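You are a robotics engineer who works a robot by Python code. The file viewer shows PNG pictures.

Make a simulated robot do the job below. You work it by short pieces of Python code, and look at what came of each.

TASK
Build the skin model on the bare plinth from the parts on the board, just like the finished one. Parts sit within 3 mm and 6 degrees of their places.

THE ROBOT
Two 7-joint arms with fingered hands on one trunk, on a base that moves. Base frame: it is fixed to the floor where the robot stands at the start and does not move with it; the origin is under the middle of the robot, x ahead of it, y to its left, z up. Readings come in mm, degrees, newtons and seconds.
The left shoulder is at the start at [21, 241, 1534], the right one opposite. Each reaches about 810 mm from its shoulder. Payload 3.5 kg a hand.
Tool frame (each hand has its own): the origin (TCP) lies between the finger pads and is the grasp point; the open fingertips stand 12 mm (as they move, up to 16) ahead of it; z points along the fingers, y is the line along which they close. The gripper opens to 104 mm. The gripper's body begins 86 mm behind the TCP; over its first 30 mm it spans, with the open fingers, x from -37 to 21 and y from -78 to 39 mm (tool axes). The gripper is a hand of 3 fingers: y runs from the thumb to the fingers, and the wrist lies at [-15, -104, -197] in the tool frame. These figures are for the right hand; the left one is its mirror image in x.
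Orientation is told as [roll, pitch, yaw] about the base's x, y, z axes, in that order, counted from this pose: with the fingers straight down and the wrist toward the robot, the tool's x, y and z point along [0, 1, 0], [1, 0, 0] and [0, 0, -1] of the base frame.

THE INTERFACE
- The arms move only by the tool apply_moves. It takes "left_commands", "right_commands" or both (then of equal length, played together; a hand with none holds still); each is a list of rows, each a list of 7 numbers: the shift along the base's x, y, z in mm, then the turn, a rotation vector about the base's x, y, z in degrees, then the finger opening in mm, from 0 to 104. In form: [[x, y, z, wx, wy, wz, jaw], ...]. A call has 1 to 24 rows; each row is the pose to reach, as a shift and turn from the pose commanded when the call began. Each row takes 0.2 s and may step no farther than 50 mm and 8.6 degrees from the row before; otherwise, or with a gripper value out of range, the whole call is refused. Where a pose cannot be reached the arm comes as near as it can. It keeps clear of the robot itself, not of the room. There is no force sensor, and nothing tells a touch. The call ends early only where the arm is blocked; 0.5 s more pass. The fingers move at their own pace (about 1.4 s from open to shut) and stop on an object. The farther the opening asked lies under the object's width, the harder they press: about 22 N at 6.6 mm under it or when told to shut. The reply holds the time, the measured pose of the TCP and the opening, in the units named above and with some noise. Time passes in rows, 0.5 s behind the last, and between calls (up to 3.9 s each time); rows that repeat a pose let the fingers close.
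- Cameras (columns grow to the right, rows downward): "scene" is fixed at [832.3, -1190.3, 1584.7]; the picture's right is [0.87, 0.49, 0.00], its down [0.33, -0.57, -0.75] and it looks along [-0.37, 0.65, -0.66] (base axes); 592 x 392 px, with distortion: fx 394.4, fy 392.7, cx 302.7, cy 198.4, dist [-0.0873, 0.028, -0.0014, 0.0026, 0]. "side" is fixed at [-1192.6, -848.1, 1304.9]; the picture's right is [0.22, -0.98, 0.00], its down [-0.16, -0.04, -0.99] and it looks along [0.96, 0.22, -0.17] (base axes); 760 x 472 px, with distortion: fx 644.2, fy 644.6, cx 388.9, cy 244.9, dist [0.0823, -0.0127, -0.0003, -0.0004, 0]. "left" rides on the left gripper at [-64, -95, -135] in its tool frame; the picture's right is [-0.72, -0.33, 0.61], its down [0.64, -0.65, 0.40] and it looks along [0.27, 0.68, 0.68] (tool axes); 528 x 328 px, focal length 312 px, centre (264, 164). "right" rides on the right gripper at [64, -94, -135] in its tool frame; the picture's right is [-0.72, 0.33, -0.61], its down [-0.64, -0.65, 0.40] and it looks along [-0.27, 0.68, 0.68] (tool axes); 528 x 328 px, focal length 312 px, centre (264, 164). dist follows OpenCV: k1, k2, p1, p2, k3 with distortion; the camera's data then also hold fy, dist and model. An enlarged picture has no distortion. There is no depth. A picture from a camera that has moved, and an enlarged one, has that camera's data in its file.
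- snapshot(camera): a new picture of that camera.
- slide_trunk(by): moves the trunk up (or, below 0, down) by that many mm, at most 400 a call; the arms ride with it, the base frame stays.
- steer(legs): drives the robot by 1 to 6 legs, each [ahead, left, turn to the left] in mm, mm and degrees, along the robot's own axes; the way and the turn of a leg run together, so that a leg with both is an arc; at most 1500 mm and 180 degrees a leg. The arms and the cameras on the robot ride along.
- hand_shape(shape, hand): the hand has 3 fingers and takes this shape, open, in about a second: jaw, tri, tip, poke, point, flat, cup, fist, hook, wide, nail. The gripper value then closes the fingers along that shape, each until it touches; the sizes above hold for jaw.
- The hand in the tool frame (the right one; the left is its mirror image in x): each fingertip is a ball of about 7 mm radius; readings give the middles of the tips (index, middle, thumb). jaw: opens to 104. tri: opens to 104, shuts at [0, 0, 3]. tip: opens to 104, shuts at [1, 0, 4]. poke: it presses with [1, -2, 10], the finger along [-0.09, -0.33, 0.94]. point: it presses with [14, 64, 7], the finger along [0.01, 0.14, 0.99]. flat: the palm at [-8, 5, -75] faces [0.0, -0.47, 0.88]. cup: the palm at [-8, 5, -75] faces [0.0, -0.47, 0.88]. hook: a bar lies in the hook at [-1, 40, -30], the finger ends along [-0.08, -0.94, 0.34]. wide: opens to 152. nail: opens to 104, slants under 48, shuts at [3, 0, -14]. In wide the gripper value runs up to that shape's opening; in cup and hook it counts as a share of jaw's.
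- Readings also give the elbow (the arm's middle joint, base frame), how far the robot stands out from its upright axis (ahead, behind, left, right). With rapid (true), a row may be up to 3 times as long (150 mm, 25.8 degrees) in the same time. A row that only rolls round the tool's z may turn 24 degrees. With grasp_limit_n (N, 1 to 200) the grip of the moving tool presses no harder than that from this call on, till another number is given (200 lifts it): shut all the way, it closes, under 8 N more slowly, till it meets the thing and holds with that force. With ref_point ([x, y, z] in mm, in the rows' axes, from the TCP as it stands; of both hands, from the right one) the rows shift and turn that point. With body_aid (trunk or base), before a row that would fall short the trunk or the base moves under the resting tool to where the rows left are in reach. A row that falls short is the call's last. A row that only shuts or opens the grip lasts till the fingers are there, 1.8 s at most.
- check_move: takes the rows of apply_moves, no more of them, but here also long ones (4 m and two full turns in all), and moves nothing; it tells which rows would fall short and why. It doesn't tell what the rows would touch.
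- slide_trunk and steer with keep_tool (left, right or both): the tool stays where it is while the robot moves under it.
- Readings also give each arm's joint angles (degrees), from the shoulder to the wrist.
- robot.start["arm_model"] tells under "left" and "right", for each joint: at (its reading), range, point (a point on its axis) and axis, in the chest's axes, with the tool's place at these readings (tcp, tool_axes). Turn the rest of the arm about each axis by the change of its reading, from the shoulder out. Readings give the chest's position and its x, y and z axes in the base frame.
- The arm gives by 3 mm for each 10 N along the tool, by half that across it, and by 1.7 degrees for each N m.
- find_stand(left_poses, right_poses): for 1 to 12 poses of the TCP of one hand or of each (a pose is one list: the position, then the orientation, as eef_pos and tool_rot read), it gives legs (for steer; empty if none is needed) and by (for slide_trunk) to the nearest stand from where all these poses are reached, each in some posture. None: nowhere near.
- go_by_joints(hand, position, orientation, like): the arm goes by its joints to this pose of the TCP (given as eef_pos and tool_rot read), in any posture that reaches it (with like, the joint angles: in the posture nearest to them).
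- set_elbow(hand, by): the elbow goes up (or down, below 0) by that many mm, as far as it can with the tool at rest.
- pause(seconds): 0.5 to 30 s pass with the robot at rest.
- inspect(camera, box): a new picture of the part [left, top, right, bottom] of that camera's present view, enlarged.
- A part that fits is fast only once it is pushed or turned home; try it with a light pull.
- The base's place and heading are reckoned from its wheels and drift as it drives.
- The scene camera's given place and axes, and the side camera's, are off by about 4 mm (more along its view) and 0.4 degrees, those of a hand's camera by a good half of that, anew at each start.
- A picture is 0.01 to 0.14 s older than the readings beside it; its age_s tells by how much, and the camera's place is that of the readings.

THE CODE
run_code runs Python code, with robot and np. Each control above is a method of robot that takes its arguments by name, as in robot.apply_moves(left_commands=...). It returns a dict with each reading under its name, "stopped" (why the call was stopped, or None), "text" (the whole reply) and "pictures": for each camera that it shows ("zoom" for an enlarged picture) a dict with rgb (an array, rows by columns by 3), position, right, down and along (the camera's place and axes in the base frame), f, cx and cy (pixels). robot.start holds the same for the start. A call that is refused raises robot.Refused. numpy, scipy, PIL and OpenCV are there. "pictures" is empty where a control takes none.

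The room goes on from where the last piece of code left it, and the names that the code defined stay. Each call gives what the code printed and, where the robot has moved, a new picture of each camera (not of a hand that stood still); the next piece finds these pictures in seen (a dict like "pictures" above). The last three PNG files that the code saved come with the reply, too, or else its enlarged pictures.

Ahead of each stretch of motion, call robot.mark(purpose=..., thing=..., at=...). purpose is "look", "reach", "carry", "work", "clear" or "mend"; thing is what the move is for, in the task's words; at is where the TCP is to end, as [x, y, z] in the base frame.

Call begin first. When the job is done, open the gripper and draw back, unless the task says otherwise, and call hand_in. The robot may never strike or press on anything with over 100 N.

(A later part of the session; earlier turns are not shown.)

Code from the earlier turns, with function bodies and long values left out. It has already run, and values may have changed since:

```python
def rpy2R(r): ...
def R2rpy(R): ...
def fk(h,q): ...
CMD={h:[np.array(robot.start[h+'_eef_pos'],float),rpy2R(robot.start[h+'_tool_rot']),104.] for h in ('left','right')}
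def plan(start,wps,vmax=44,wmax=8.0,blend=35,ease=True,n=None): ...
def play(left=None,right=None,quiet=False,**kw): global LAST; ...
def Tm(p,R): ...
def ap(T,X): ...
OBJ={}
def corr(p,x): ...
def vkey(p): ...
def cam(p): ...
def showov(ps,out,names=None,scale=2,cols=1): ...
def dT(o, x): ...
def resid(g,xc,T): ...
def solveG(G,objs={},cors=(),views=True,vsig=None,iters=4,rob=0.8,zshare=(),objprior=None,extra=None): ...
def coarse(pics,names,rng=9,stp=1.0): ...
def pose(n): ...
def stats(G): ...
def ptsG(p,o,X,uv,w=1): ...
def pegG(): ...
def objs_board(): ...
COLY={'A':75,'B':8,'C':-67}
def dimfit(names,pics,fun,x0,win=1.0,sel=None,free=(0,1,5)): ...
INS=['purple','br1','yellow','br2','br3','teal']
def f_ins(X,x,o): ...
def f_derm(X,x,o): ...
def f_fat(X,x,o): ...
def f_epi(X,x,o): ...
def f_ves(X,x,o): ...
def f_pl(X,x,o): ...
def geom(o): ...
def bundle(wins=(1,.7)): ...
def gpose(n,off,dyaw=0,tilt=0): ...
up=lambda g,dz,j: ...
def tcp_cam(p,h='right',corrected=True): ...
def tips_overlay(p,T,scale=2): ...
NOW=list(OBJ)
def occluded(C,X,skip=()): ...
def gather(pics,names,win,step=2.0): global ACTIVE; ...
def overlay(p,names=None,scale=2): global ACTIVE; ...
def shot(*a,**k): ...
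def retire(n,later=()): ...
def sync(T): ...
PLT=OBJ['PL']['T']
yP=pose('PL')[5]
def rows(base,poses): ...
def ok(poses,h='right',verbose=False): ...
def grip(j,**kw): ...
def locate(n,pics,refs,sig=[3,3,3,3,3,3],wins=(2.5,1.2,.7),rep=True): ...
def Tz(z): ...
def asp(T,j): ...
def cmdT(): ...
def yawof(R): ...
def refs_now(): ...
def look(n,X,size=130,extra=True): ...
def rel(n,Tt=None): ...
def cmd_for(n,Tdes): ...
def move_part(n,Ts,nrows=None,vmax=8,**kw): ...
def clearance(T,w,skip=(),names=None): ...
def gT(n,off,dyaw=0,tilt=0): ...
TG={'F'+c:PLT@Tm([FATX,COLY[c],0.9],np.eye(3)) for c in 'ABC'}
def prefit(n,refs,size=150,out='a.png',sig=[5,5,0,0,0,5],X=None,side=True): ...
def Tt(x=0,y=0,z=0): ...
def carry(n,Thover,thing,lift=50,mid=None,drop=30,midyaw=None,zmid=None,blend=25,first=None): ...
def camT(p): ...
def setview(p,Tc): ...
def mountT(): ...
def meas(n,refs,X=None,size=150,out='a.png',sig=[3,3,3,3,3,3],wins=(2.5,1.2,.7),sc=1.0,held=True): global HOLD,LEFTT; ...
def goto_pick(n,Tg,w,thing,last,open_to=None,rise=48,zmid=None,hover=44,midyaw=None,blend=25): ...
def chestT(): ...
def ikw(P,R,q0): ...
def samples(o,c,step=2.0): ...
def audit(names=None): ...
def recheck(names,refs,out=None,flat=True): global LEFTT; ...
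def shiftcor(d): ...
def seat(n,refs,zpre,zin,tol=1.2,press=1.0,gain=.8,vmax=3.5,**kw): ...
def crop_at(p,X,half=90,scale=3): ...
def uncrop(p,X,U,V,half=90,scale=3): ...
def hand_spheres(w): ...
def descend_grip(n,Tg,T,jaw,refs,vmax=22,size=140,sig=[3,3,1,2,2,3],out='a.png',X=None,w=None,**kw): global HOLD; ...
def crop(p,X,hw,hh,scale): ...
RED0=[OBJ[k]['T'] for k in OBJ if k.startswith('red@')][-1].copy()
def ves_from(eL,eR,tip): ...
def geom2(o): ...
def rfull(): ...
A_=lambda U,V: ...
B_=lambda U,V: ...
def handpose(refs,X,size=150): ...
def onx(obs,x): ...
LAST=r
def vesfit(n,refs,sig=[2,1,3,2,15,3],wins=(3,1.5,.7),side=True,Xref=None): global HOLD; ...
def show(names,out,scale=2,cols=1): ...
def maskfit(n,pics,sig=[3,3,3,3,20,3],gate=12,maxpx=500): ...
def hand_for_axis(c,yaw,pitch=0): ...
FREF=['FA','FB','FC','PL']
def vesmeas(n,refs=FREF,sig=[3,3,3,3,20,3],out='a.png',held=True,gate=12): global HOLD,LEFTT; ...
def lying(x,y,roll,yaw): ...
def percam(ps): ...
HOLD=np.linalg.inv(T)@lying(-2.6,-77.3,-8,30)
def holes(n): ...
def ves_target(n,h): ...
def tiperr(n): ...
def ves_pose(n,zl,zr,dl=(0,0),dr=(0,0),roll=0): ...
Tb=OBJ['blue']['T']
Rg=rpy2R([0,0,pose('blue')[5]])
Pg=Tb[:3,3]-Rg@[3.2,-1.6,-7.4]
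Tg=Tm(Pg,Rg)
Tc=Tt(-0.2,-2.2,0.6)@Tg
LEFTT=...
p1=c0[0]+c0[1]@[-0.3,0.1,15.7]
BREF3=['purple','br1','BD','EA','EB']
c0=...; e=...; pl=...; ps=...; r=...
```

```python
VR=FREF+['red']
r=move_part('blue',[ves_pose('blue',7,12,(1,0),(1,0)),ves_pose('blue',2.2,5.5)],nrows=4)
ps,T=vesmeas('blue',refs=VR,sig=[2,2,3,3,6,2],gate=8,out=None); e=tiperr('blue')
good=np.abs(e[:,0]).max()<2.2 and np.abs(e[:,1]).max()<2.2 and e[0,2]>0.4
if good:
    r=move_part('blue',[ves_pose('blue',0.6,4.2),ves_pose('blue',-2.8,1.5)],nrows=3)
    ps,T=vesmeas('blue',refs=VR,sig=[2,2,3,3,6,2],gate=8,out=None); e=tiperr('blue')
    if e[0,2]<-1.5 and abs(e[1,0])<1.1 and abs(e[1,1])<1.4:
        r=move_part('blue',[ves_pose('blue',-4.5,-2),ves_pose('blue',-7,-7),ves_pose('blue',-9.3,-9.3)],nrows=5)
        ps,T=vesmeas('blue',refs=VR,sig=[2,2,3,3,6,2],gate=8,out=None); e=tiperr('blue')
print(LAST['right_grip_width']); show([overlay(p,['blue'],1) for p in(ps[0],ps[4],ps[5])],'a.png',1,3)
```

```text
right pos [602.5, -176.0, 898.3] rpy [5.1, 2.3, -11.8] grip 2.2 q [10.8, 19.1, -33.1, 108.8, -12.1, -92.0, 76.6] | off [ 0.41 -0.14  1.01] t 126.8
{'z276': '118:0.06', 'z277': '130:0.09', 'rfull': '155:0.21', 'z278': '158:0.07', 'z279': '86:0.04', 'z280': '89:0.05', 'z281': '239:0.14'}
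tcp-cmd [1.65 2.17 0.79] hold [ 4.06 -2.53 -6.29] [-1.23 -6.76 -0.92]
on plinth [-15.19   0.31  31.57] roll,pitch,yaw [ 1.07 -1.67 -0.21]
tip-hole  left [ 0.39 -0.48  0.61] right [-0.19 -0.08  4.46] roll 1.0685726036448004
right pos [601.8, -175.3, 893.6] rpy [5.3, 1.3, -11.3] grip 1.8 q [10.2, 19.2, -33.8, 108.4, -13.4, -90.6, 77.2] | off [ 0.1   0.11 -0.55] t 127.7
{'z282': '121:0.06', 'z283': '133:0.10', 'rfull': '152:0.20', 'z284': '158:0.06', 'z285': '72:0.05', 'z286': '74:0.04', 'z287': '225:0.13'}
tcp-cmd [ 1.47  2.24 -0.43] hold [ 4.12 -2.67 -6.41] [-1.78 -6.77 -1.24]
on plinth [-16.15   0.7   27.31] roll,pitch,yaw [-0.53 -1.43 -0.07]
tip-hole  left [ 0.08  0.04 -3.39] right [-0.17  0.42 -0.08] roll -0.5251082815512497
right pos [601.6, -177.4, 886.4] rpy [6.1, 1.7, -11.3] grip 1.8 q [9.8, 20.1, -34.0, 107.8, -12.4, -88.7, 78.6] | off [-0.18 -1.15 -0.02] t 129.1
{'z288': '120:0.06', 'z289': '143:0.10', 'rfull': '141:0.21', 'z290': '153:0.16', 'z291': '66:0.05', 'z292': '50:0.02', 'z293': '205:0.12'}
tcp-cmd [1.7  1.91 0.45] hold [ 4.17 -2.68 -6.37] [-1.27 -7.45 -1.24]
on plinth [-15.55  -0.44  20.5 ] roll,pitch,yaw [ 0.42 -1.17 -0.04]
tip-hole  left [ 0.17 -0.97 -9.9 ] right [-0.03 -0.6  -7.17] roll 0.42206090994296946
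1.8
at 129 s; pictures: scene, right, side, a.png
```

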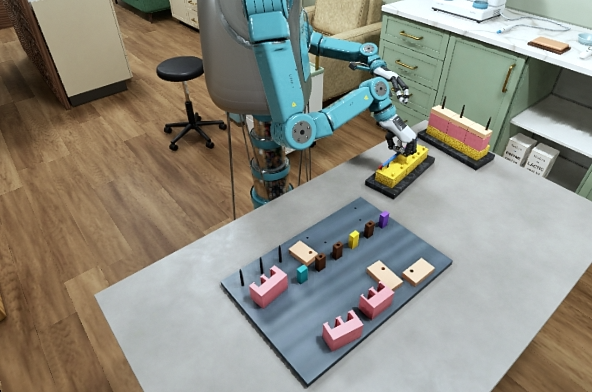

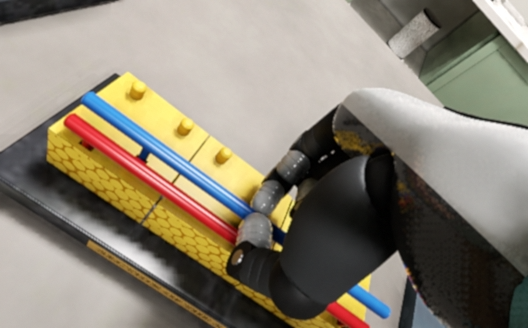

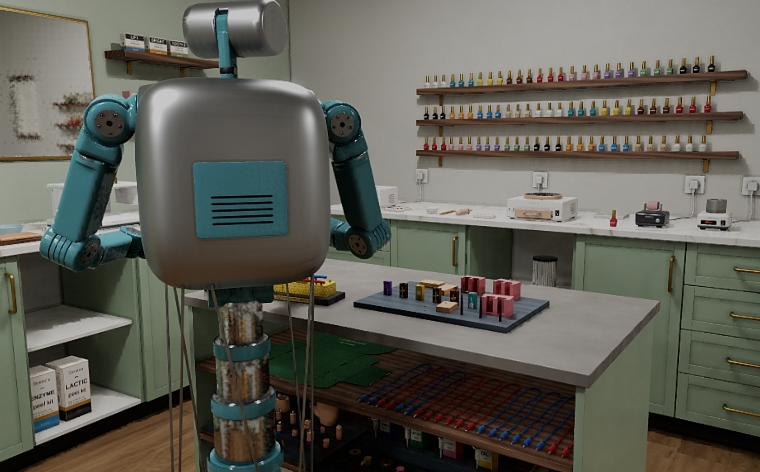

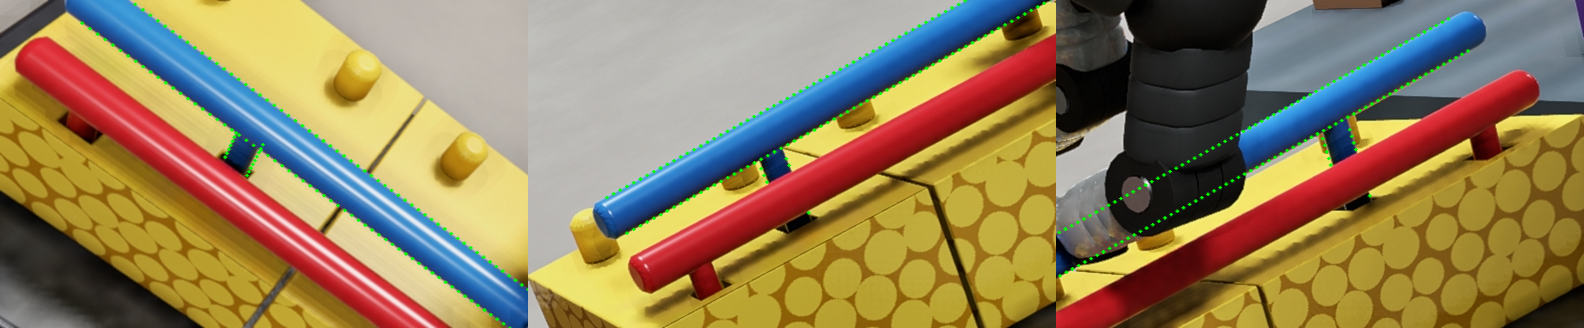

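```python
c0=CMD['right']; robot.mark(purpose='clear',thing='blue vessel',at=(c0[0]+[0,0,50]).tolist())
Tg=gT('DA',[0,0,44]); print(clearance(Tg,58))
r=play(right=[[c0[0],c0[1],18]]+plan([c0[0],c0[1],18],[[c0[0]+[0,0,22],c0[1],18],[c0[0]+[12,-40,52],rpy2R([0,0,-14]),18]],vmax=30,blend=10),grasp_limit_n=16,quiet=True)
r=robot.hand_shape(shape='jaw',hand='right'); LAST=r; CMD['right'][2]=104
robot.mark(purpose='reach',thing='narrow dermis block',at=Tg[:3,3].tolist())
c0=CMD['right']; pl=plan(c0,[asp(Tz(58)@Tg,58),asp(Tz(32)@Tg,58)],blend=25)
if ok(pl+[asp(Tg,58)]):
    r=play(right=pl)
    ps,T=prefit('DA',['DB','EB','EC','BD'])
    L_=[shot('left',ap(TG['blue'],[0,60,-5]),90),shot('left',ap(TG['blue'],[0,-60,-5]),110),shot('left',PLT[:3,3]+[0,0,30],270),shot('scene',TG['blue'][:3,3],170)]; setview(L_[0],LEFTT)
    OBJ['blue']['T']=TG['blue'].copy(); T0={n:OBJ[n]['T'].copy() for n in('red','blue')}
    for win in(2.5,1,.5): G=gather(L_,FREF+['red','blue'],win,1.5); solveG(G,{'red':[1,1,1,1,2,1],'blue':[1,1,1,1,2,1]},objprior=T0)
    LEFTT=camT(L_[0]); stats(G); print(rel('red'),rel('blue'))
```

```text
{'DA': 7.9}
right pos [733.3, -684.5, 909.1] rpy [-0.1, -0.1, -21.8] grip 62.2 q [-33.4, 59.6, 24.3, 78.3, 41.9, -40.3, 43.8] | off [ 2.01 -0.27  0.42] t 135.8
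{'z294': '231:0.07', 'z295': '279:0.09', 'z296': '278:0.12', 'rfull': '238:0.11'}
DA moved [-0.05  0.09  0.   -0.    0.   -0.18] | tcp-cmd [ 1.57  0.71 -0.21] [-0.05 -0.27  0.16] view [-0.21 -0.06 -0.25  0.03  0.08  0.03]
{'z297': '288:0.03', 'z298': '336:0.05', 'z299': '1207:0.14', 'z300': '1035:0.11'}
[ 0.31  0.33 -0.15  0.04  1.58 -0.07] [-0.07 -0.33  0.01 -0.02  0.04  0.23]
at 136 s; pictures: scene, right, side, a.png
```

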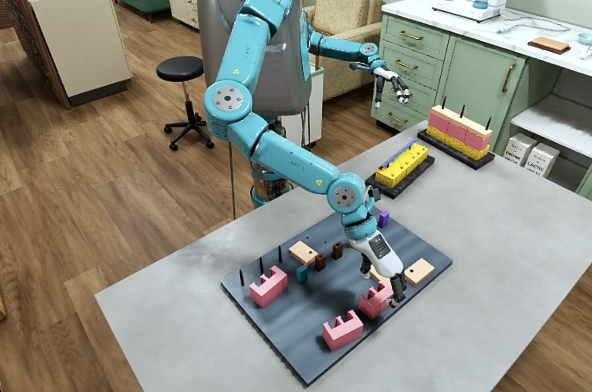

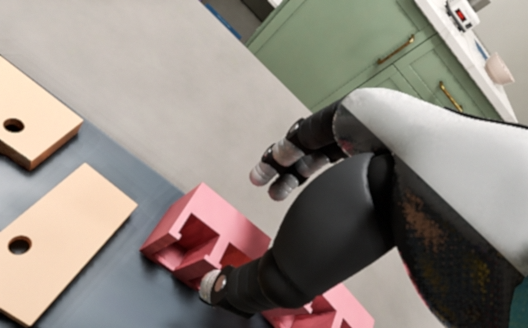

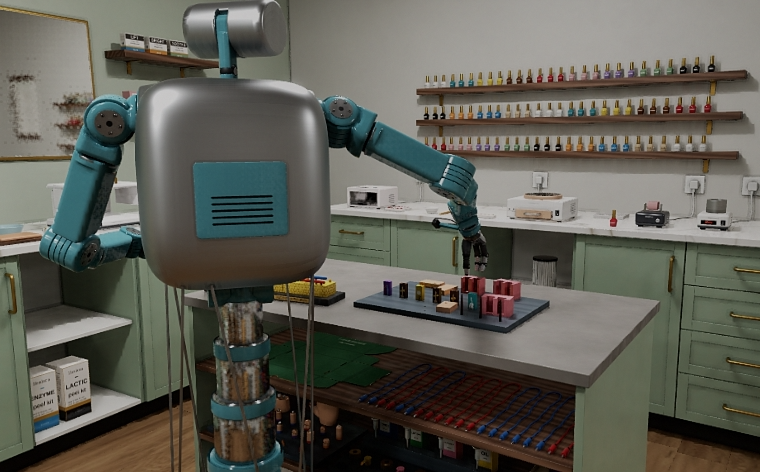

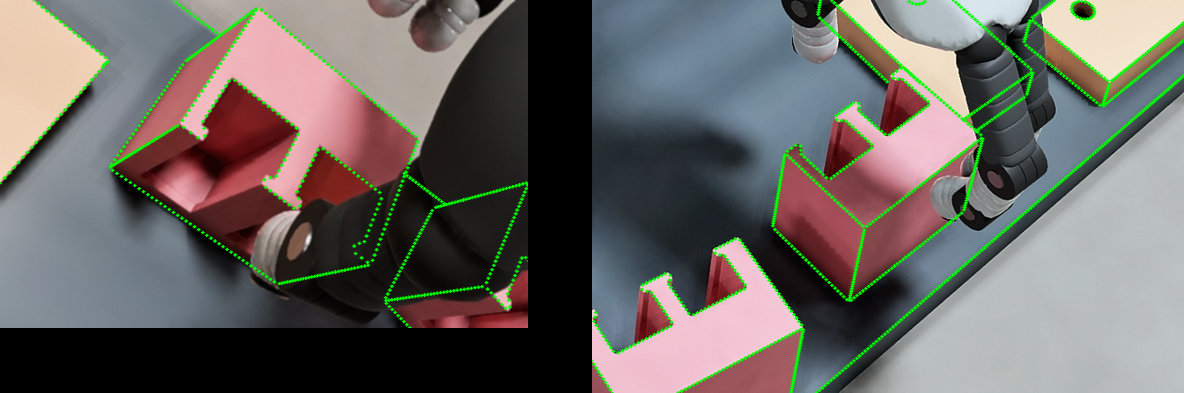

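```python
for c in 'ABC': TG['D'+c]=OBJ['F'+c]['T']@Tt(10,0,34)
Tg=gT('DA',[0,0,44])
ps=descend_grip('DA',Tg,T,28,['DB','EB','EC'],out=None,grasp_limit_n=16)
OFFP=np.array([1.3,2.2,0.3])
def carry(n,Thover,thing,lift=50,drop=30,midyaw=None,zmid=None,blend=25,first=None,midx=None,vmax=44):
    H0=Thover@np.linalg.inv(HOLD); H=Tt(*(-OFFP))@H0; c0=CMD['right']; j=c0[2]
    y0=yawof(c0[1]); y1=yawof(H[:3,:3]); ym=(y0+y1)/2 if midyaw is None else midyaw
    zm=zmid or max(c0[0][2]+lift,H[2,3]+drop)+4
    pm=(c0[0]+H[:3,3])/2; pm[2]=zm
    if midx: pm[0]=max(pm[0],midx)
    pre_=[]; st=c0
    if first:
        pre_=[[c0[0]+[0,0,z],c0[1],j] for z in first]; st=pre_[-1]
    wps=[[c0[0]+[0,0,lift],c0[1],j],[pm,rpy2R([0,0,ym]),j],asp(Tz(drop)@H,j),asp(H,j)]
    pl=pre_+plan(st,wps,blend=blend,vmax=vmax)
    if not ok(pl+[asp(Tz(-15)@H,j)]): raise RuntimeError('reach')
    robot.mark(purpose='carry',thing=thing,at=(TG[n]@np.linalg.inv(HOLD))[:3,3].tolist())
    r=play(right=pl); OBJ[n]['T']=Thover.copy()
    return r
MREF=['FA','FB','FC','PL','red','blue']
if np.abs(HOLD[:2,3]).max()<3.5 and 30<LAST['right_grip_width']<42:
    r=carry('DA',TG['DA']@Tt(4,0,15),'narrow dermis block',lift=62,drop=32)
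    ps=meas('DA',MREF,X=ap(OBJ['DA']['T'],[0,0,20]),wins=(3,1.5,.7))
```

```text
right pos [729.3, -683.8, 876.6] rpy [0.1, 0.4, -22.4] grip 34.9 q [-28.1, 58.4, 17.3, 73.2, 40.5, -36.4, 44.5] | off [-0.37  1.04 -0.3 ] t 138.1
[[5.6, 23.6, 3.6], [-10.6, 24.0, 3.4], [-0.2, -25.9, 2.1]]
{'z301': '198:0.06', 'z302': '206:0.11', 'z303': '234:0.11', 'rfull': '206:0.12'}
DA [ 727.84 -682.63  833.05   -0.14    0.91  -22.34] +- [0.06 0.05 0.04 0.07 0.08 0.06]
shifted [-3.41  1.51  0.37 -0.14  0.91 -0.21] tcp-want [-1.44  1.24 -0.86]
hold [-0.59 -1.74 42.77] [-0.26  0.66 -0.  ]
right pos [646.4, -106.4, 932.2] rpy [0.5, -0.5, -12.5] grip 34.1 q [30.7, 12.7, -43.2, 92.3, -9.3, -98.9, 79.1] | off [ 0.12 -1.33  1.42] t 141.9
{'z304': '243:0.07', 'z305': '314:0.16', 'z306': '250:0.05', 'z307': '253:0.14', 'rfull': '242:0.17'}
DA [ 646.3  -102.96  888.94    0.83   -0.06  -12.87] +- [0.04 0.05 0.04 0.05 0.07 0.06]
slip in hand [-0.17 -0.01 -0.46] [ 0.35 -0.16 -0.54] view [-0.13 -1.13 -0.99  0.11 -0.13  0.04]
rel [ 4.06  0.07 15.65  0.87 -0.12 -0.54]
at 142 s; pictures: scene, right, side, a.png
```

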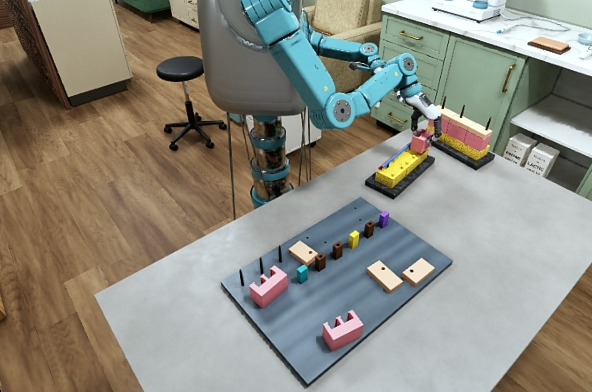

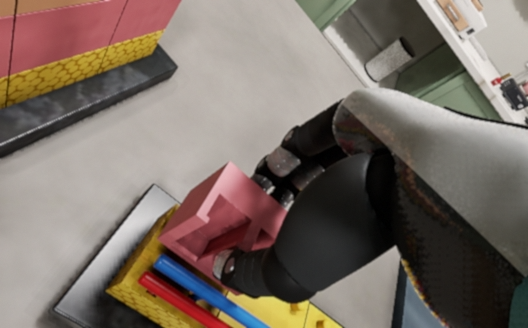

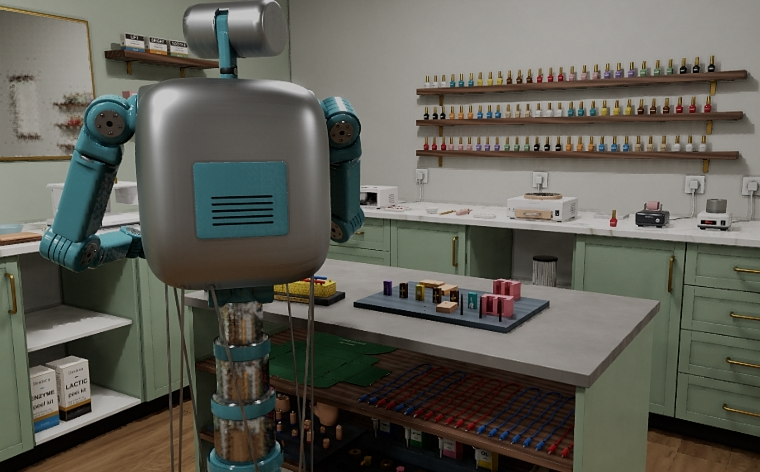

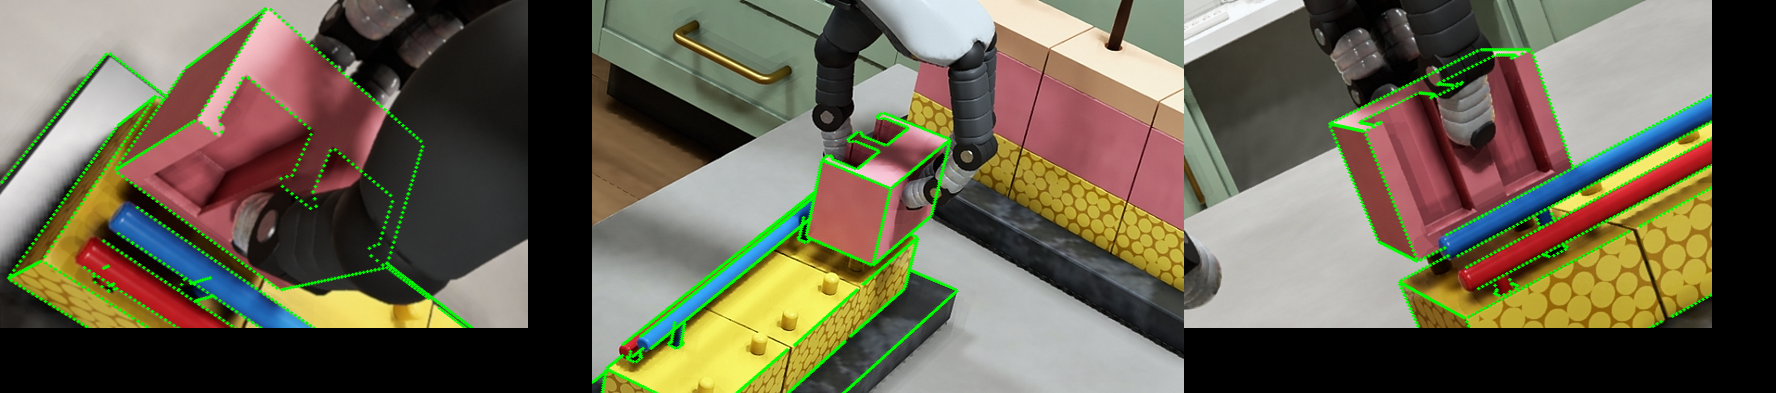

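```python
for n in NOW: print(n, np.round(pose(n),1))
print(CMD['right'][0], R2rpy(CMD['right'][1]), CMD['right'][2]); print(np.round(HOLD if not isinstance(HOLD,dict) else 0,2), INS, COLY)
X=ap(TG['DA'],[0,0,25])
ps=[shot(c,X,170) for c in ('left','right','scene')]
show([overlay(p,['DA','FA','FB','blue'],1.0) for p in ps],'a.png',1,3)
```

```text
FA [ 632.5 -100.   839.3   -0.     0.1  -12.3]
FB [ 618.5 -166.3  839.2    0.    -0.   -11.7]
FC [ 602.1 -239.2  839.2    0.    -0.   -12.4]
DC [ 509.3 -768.5  832.7    0.     0.   -12.8]
DB [ 699.  -786.3  832.7    0.    -0.   -32.1]
DA [ 646.3 -103.   888.9    0.8   -0.1  -12.9]
EA [ 520.5 -632.6  832.7    0.     0.  -104. ]
EC [ 721.  -602.   832.7    0.    -0.  -114.4]
EB [ 786.8 -550.4  832.7    0.    -0.   -21.4]
purple [ 653.9 -435.7  875.6   -0.    -0.   -20.8]
br1 [ 634.1 -488.5  875.6   -0.     0.   -19.9]
yellow [ 614.5 -541.1  875.5    0.     0.   -20.1]
br2 [ 594.9 -593.8  875.6    0.    -0.   -19.4]
br3 [ 575.2 -646.5  875.6   -0.    -0.   -19.5]
teal [ 555.6 -699.2  875.5   -0.    -0.   -18.9]
h1 [ 481.5 -676.9  892.3    0.    -0.     0. ]
h2 [ 462.2 -728.6  892.3    0.    -0.     0. ]
h3 [ 442.8 -780.4  892.3   -0.    -0.     0. ]
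red [ 592.6 -168.   882.2    0.     1.6  -12.4]
blue [ 601.3 -170.5  892.3   -0.     0.   -12.1]
PL [ 617.  -173.4  838.4    0.     0.   -12.4]
BD [ 620.7 -632.4  832.7    0.     0.   -20.4]
MPL [ 732.4   57.6  839.    -0.     0.  -113.4]
MFA [ 801.9   28.6  839.     0.    -0.  -113. ]
MDA [ 797.8   19.3  873.     0.    -0.  -113. ]
MEA [ 797.5   19.7  921.     0.     0.  -113.2]
MFB [ 740.2   55.1  839.     0.     0.  -113.1]
MDB [ 736.5   45.6  873.     0.    -0.  -113.7]
MEB [ 736.4   46.3  921.     0.     0.  -113.4]
MFC [ 671.5   85.2  839.     0.     0.  -113.5]
MDC [ 667.5   76.   873.    -0.    -0.  -113.4]
MEC [ 667.4   76.3  921.     0.    -0.  -113.4]
Mred [ 742.8   81.3  882.1    0.     0.  -113.5]
Mblue [ 738.8   72.5  892.    -0.     0.  -113.4]
[ 646.28 -105.07  930.78] [  0.22  -0.6  -12.33] 28.0
[[-0.01  1.   -0.   -0.59]
 [ 1.    0.01  0.01 -1.92]
 [ 0.01 -0.   -1.   43.23]
 [ 0.    0.    0.    1.  ]] ['purple', 'br1', 'yellow', 'br2', 'br3', 'teal'] {'A': 75, 'B': 8, 'C': -67}
at 142 s; pictures: a.png
```

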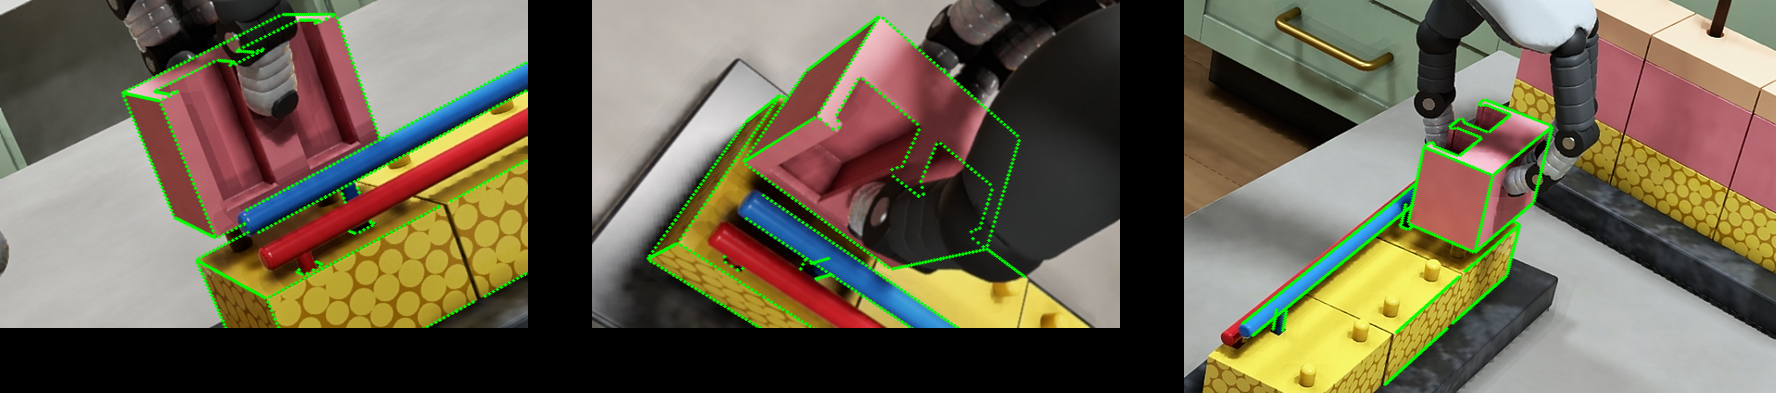

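```python
robot.mark(purpose='carry',thing='narrow dermis block',at=(TG['DA']@np.linalg.inv(HOLD))[:3,3].tolist())
ps=seat('DA',MREF,11.5,9.5,X=ap(TG['DA'],[0,0,25]),size=160)
```

```text
right pos [643.8, -103.0, 926.5] rpy [-0.1, -0.4, -11.8] grip 34.1 q [30.7, 12.3, -43.7, 91.6, -9.6, -98.6, 78.9] | off [ 0.52  0.95 -0.16] t 142.6
{'z311': '205:0.11', 'z312': '310:0.23', 'z313': '241:0.07', 'z314': '244:0.13', 'rfull': '209:0.19'}
DA [ 643.44 -101.61  884.76    0.12   -0.13  -12.28] +- [0.06 0.05 0.04 0.06 0.09 0.06]
slip in hand [ 0.17 -0.06 -0.03] [-0.04 -0.08  0.03] view [-0.84 -2.27 -1.45  0.07 -0.13  0.05]
rel [ 0.98  0.78 11.47  0.15 -0.19  0.06]
NOT LINED UP
at 143 s; pictures: scene, right, side, 799_zoom.png, 801_zoom.png, 803_zoom.png
```

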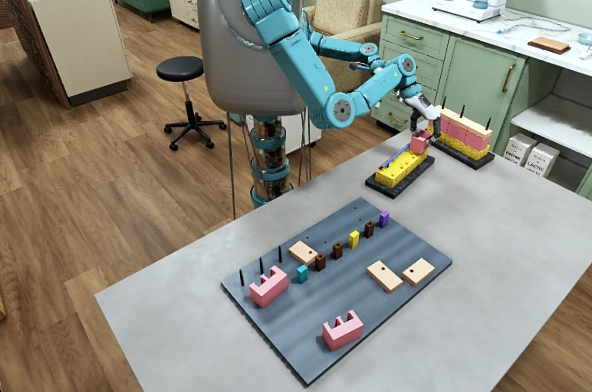

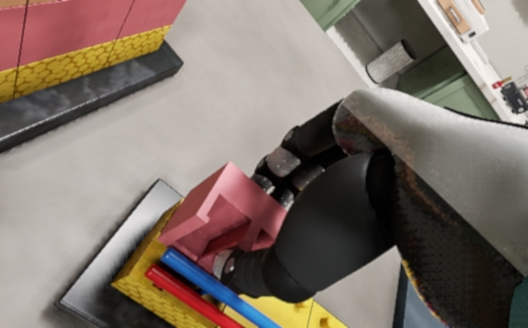

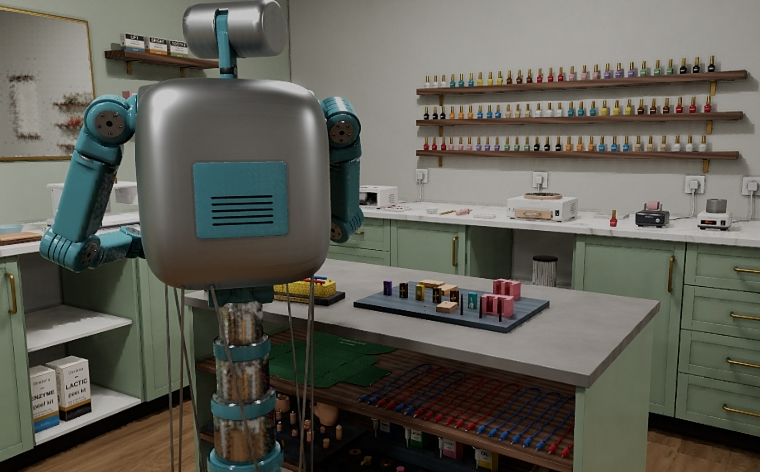

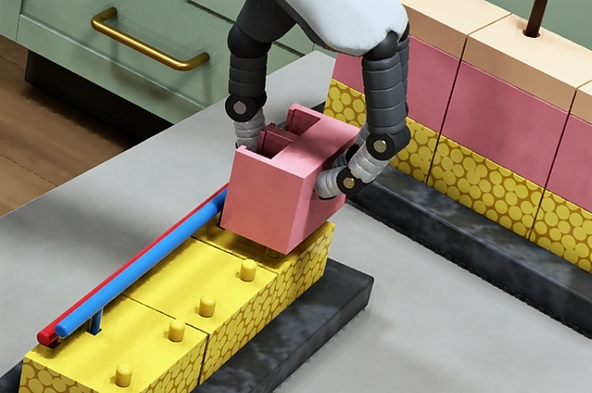

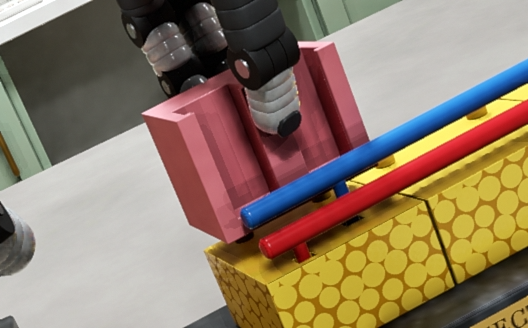

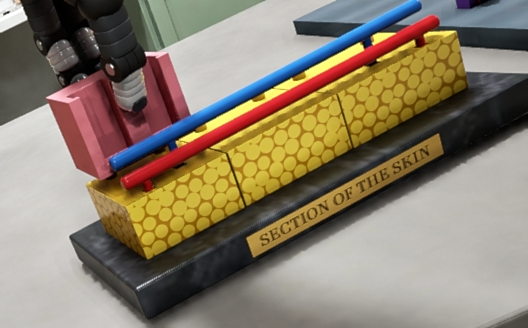

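```python
ps=seat('DA',MREF,None,9.5,tol=1.6,gain=.9,X=ap(TG['DA'],[0,0,25]),size=160)
```

```text
right pos [642.7, -103.7, 917.0] rpy [-0.5, -0.4, -11.9] grip 34.2 q [30.2, 11.9, -44.1, 89.7, -10.1, -97.0, 79.5] | off [0.31 0.68 2.81] t 144.0
{'z315': '205:0.09', 'z316': '311:0.22', 'z317': '241:0.07', 'z318': '244:0.12', 'rfull': '204:0.17'}
DA [ 642.12 -101.98  873.38   -0.02   -0.17  -12.45] +- [0.07 0.06 0.04 0.06 0.09 0.06]
slip in hand [-0.23  0.03  0.43] [ 0.16 -0.07 -0.17] view [-1.06 -1.91  0.63  0.21 -0.13  0.07]
rel [-0.21  0.14  0.09  0.02 -0.23 -0.11]
at 144 s; pictures: scene, right, side, a.png
```

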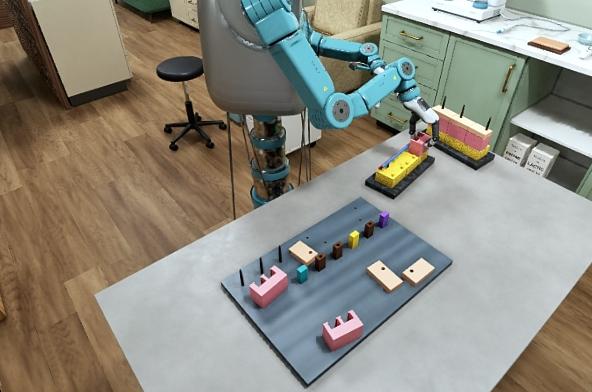

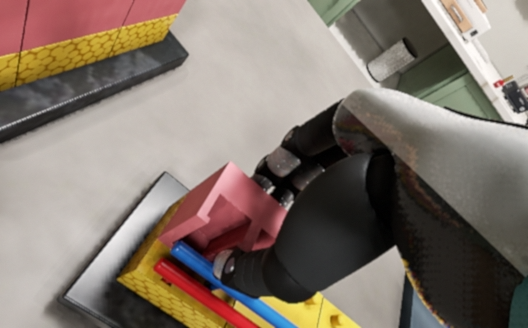

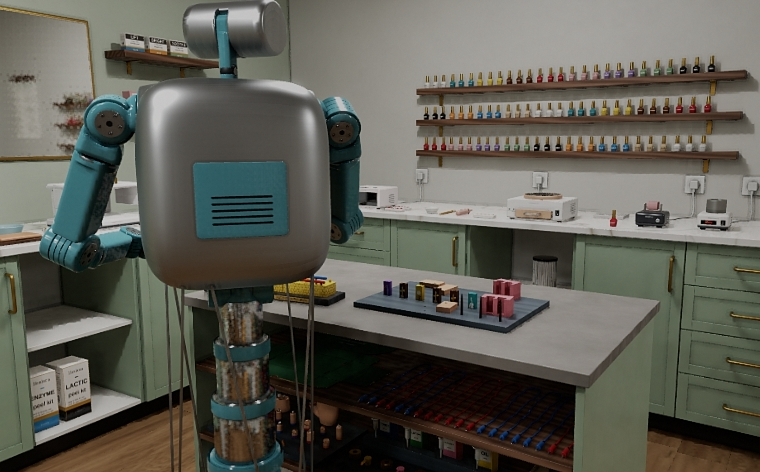

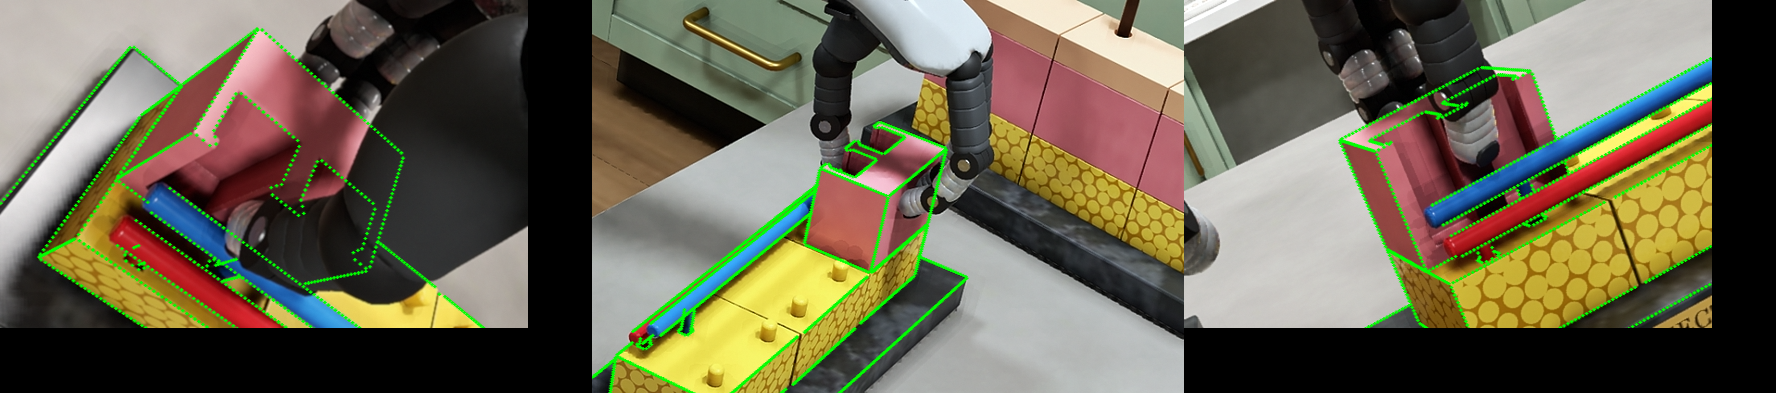

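```python
audit()
Tg=gT('DB',[1.5,0,44]); print(clearance(Tg,58,skip=('DB',)), clearance(gT('DC',[1.5,0,44]),58,skip=('DC',)))
r=goto_pick('DB',Tg,58,'middle dermis block','narrow dermis block',open_to=54,rise=40)
ps,T=prefit('DB',['BD','DC','EB','EC','teal','br3'])
recheck(['DA'],MREF);
```

```text
{'DC': '279/279 0.07', 'DB': '234/234 0.08', 'EA': '157/157 0.08', 'EC': '276/278 0.12', 'EB': '191/200 0.19', 'purple': '94/95 0.15', 'br1': '109/115 0.06', 'yellow': '132/133 0.23', 'br2': '117/129 0.11', 'br3': '169/175 0.07', 'teal': '95/95 0.16', 'h1': '23/23 0.06', 'h2': '30/30 0.09', 'h3': '25/25 0.06'}
{} {}
right pos [700.7, -788.8, 919.8] rpy [0.1, 0.0, -32.0] grip 56.9 q [-44.2, 61.7, 32.9, 66.2, 55.2, -34.3, 37.7] | off [ 0.42 -1.71 -0.88] t 149.6
{'z323': '287:0.05', 'z324': '241:0.06', 'z325': '293:0.14', 'rfull': '279:0.10'}
DB moved [-0.01  0.05  0.    0.   -0.   -0.11] | tcp-cmd [ 0.46 -1.12 -0.9 ] [0.11 0.12 0.13] view [ 1.44  0.56 -0.49  0.05  0.02  0.18]
placed DA [-0.25  0.18  0.06  0.03 -0.22 -0.14]
{'z326': '1528:0.16', 'z327': '1102:0.14', 'z328': '763:0.08'}
at 150 s; pictures: scene, right, side, a.png
```

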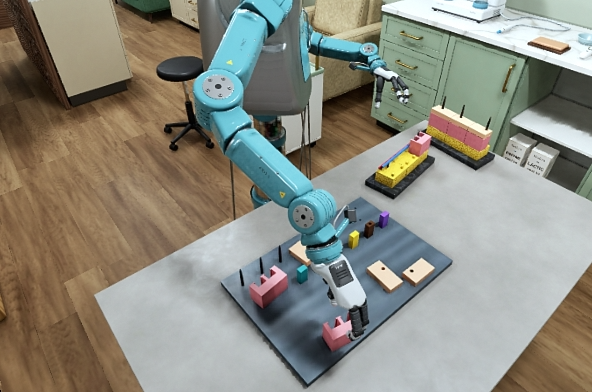

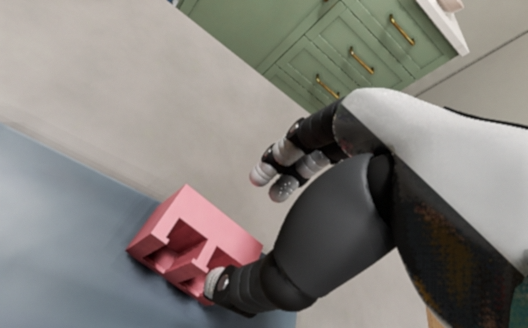

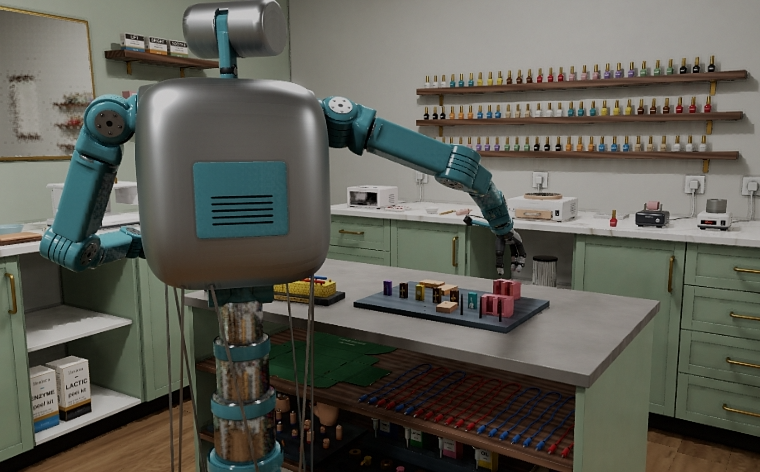

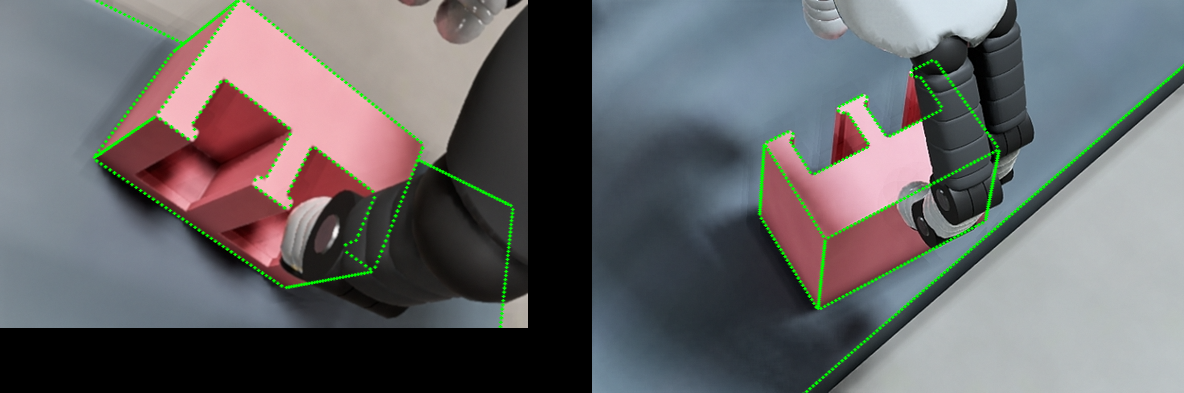

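```python
Tg=gT('DB',[1.5,0,44])
ps=descend_grip('DB',Tg,T,28,['BD','DC','EB','EC','teal','br3'],grasp_limit_n=16)
```

```text
right pos [698.7, -785.6, 878.2] rpy [0.1, -0.1, -32.5] grip 35.2 q [-32.9, 59.9, 21.6, 58.9, 52.7, -30.1, 37.2] | off [-1.11  0.32  0.62] t 152.1
[[5.6, 24.4, 4.4], [-11.4, 24.7, 3.2], [0.1, -24.5, 2.9]]
{'z329': '233:0.05', 'z330': '211:0.06', 'z331': '247:0.15', 'rfull': '233:0.10'}
DB [ 698.74 -785.76  832.79   -0.04    0.16  -32.18] +- [0.06 0.06 0.05 0.07 0.08 0.08]
shifted [-0.25  0.48  0.12 -0.04  0.16  0.03] tcp-want [-0.02  2.39  1.22]
hold [-1.82 -0.67 45.1 ] [-0.14  0.16  0.38]
at 152 s; pictures: scene, right, side, a.png
```

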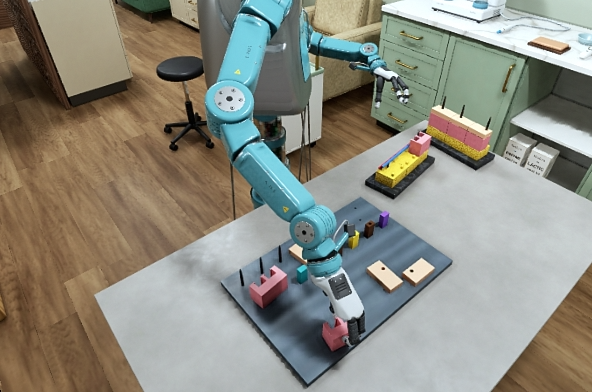

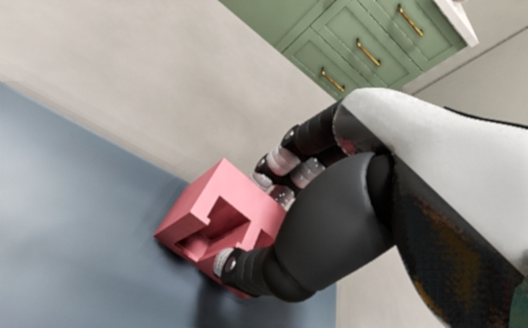

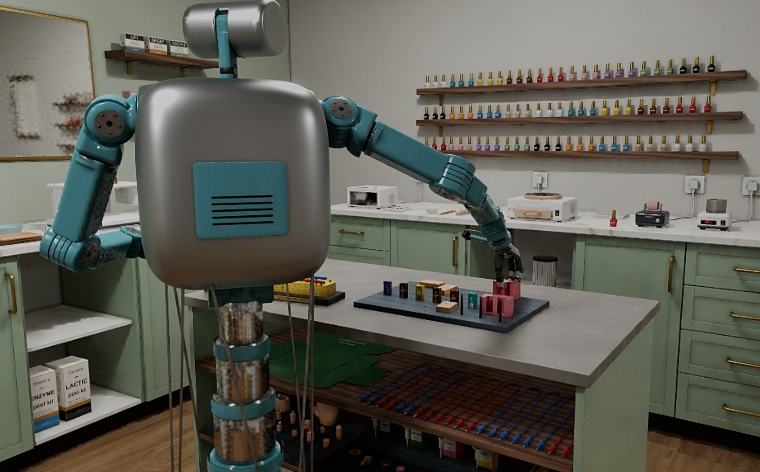

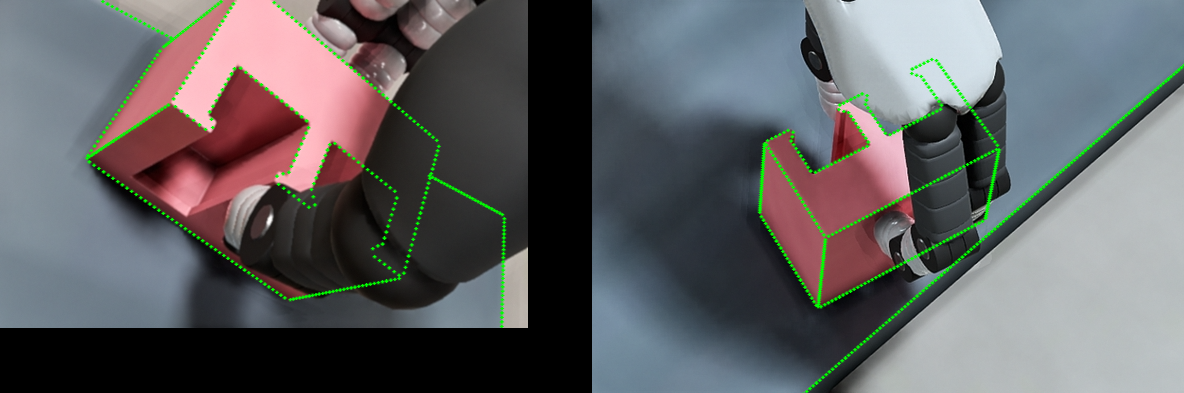

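```python
MREF=MREF+['DA'] if 'DA' not in MREF else MREF
r=carry('DB',TG['DB']@Tt(4,-4,15),'middle dermis block',lift=55,drop=26)
ps=meas('DB',MREF,X=ap(TG['DB'],[0,0,25]),size=170)
```

```text
right pos [632.4, -175.2, 933.4] rpy [0.3, -0.2, -11.9] grip 34.5 q [21.0, 22.0, -38.3, 107.2, -8.1, -100.3, 76.5] | off [ 1.52 -1.48  0.43] t 156.1
{'z332': '257:0.08', 'z333': '319:0.16', 'z334': '209:0.11', 'z335': '168:0.17', 'rfull': '253:0.18'}
DB [ 631.8  -174.12  887.21   -0.37   -0.19  -11.74] +- [0.04 0.05 0.03 0.05 0.07 0.05]
slip in hand [-0.19 -0.42 -0.64] [-0.65  0.13 -0.34] view [-1.4  -0.69 -0.6   0.26  0.11  0.08]
rel [ 4.67 -4.92 14.04 -0.38 -0.14 -0.02]
at 156 s; pictures: scene, right, side, a.png
```

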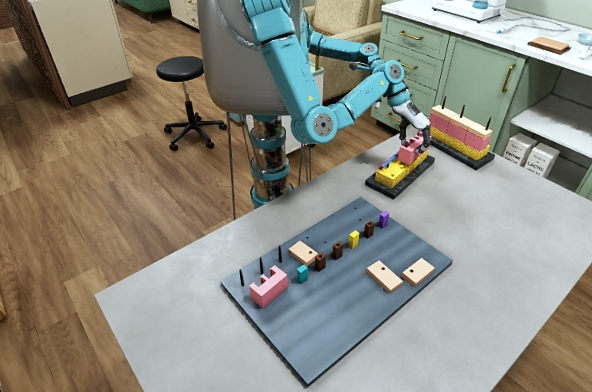

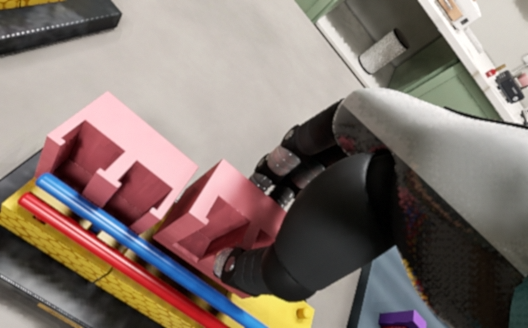

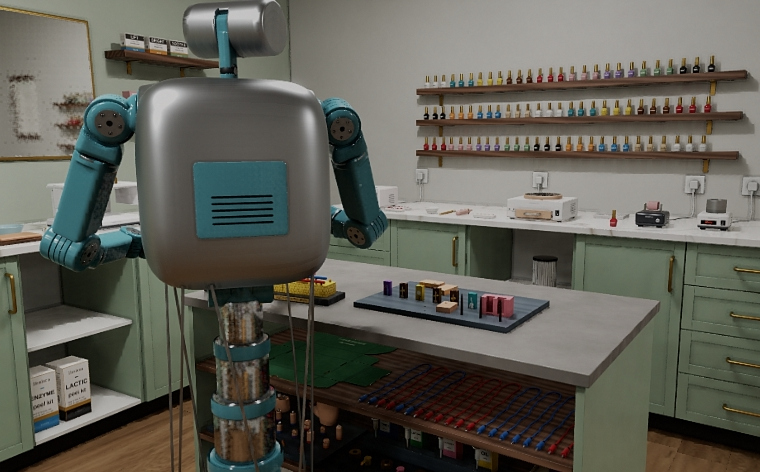

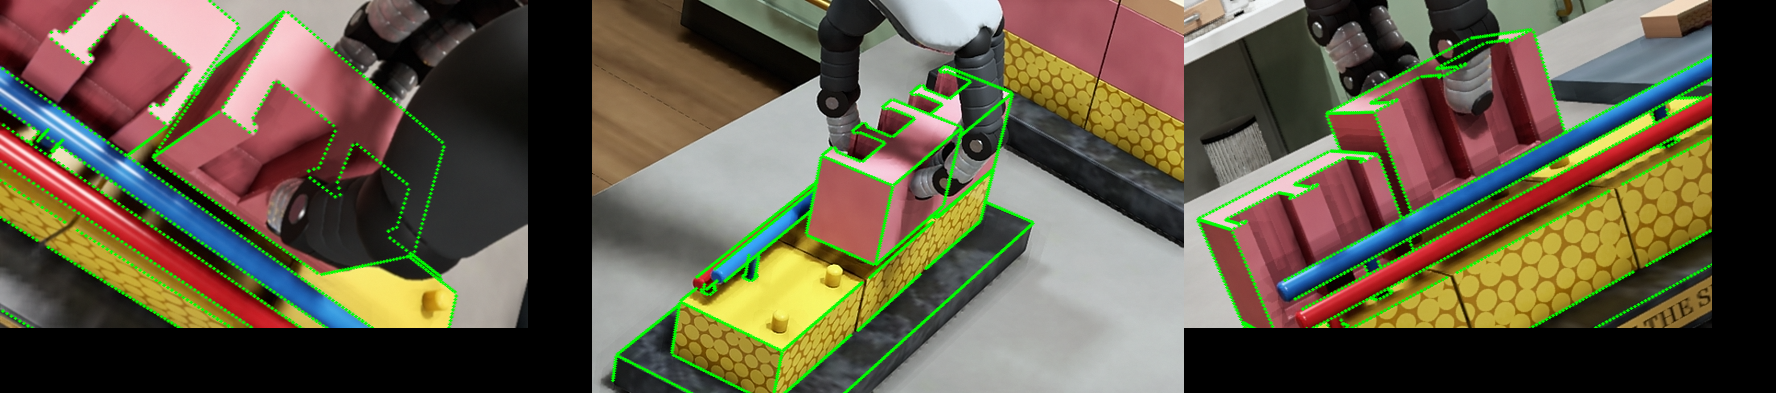

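```python
ps=seat('DB',MREF,11.5,9.5,tol=1.8,gain=.88,X=ap(TG['DB'],[0,0,25]),size=160)
```

```text
right pos [628.7, -169.6, 930.6] rpy [0.3, -0.1, -12.1] grip 34.3 q [21.1, 21.1, -38.9, 106.6, -8.8, -100.4, 76.9] | off [ 0.91 -0.68  0.18] t 157.0
{'z336': '127:0.07', 'z337': '311:0.13', 'z338': '175:0.09', 'z339': '152:0.18', 'rfull': '130:0.19'}
DB [ 628.63 -168.87  885.03   -0.16   -0.05  -11.87] +- [0.06 0.08 0.03 0.06 0.08 0.07]
slip in hand [-0.1   0.22  0.09] [0.23 0.07 0.07] view [-0.08 -1.02 -0.27  0.25  0.1   0.12]
rel [ 0.5  -0.43 11.87 -0.17 -0.   -0.15]
right pos [626.5, -166.6, 918.2] rpy [0.6, 0.2, -12.2] grip 34.1 q [21.0, 21.3, -40.0, 104.8, -8.4, -98.5, 78.5] | off [-0.92  1.98  0.64] t 158.5
{'z340': '84:0.06', 'z341': '285:0.15', 'z342': '127:0.12', 'z343': '136:0.17', 'rfull': '86:0.11'}
DB [ 628.04 -167.32  873.41    0.17    0.05  -11.79] +- [0.07 0.09 0.03 0.08 0.09 0.08]
slip in hand [ 0.08 -0.21  0.02] [ 0.13 -0.1   0.08] view [-1.6  -1.49 -0.8   0.2   0.09  0.01]
rel [-0.4   0.97  0.25  0.16  0.1  -0.07]
at 158 s; pictures: scene, right, side, a.png
```

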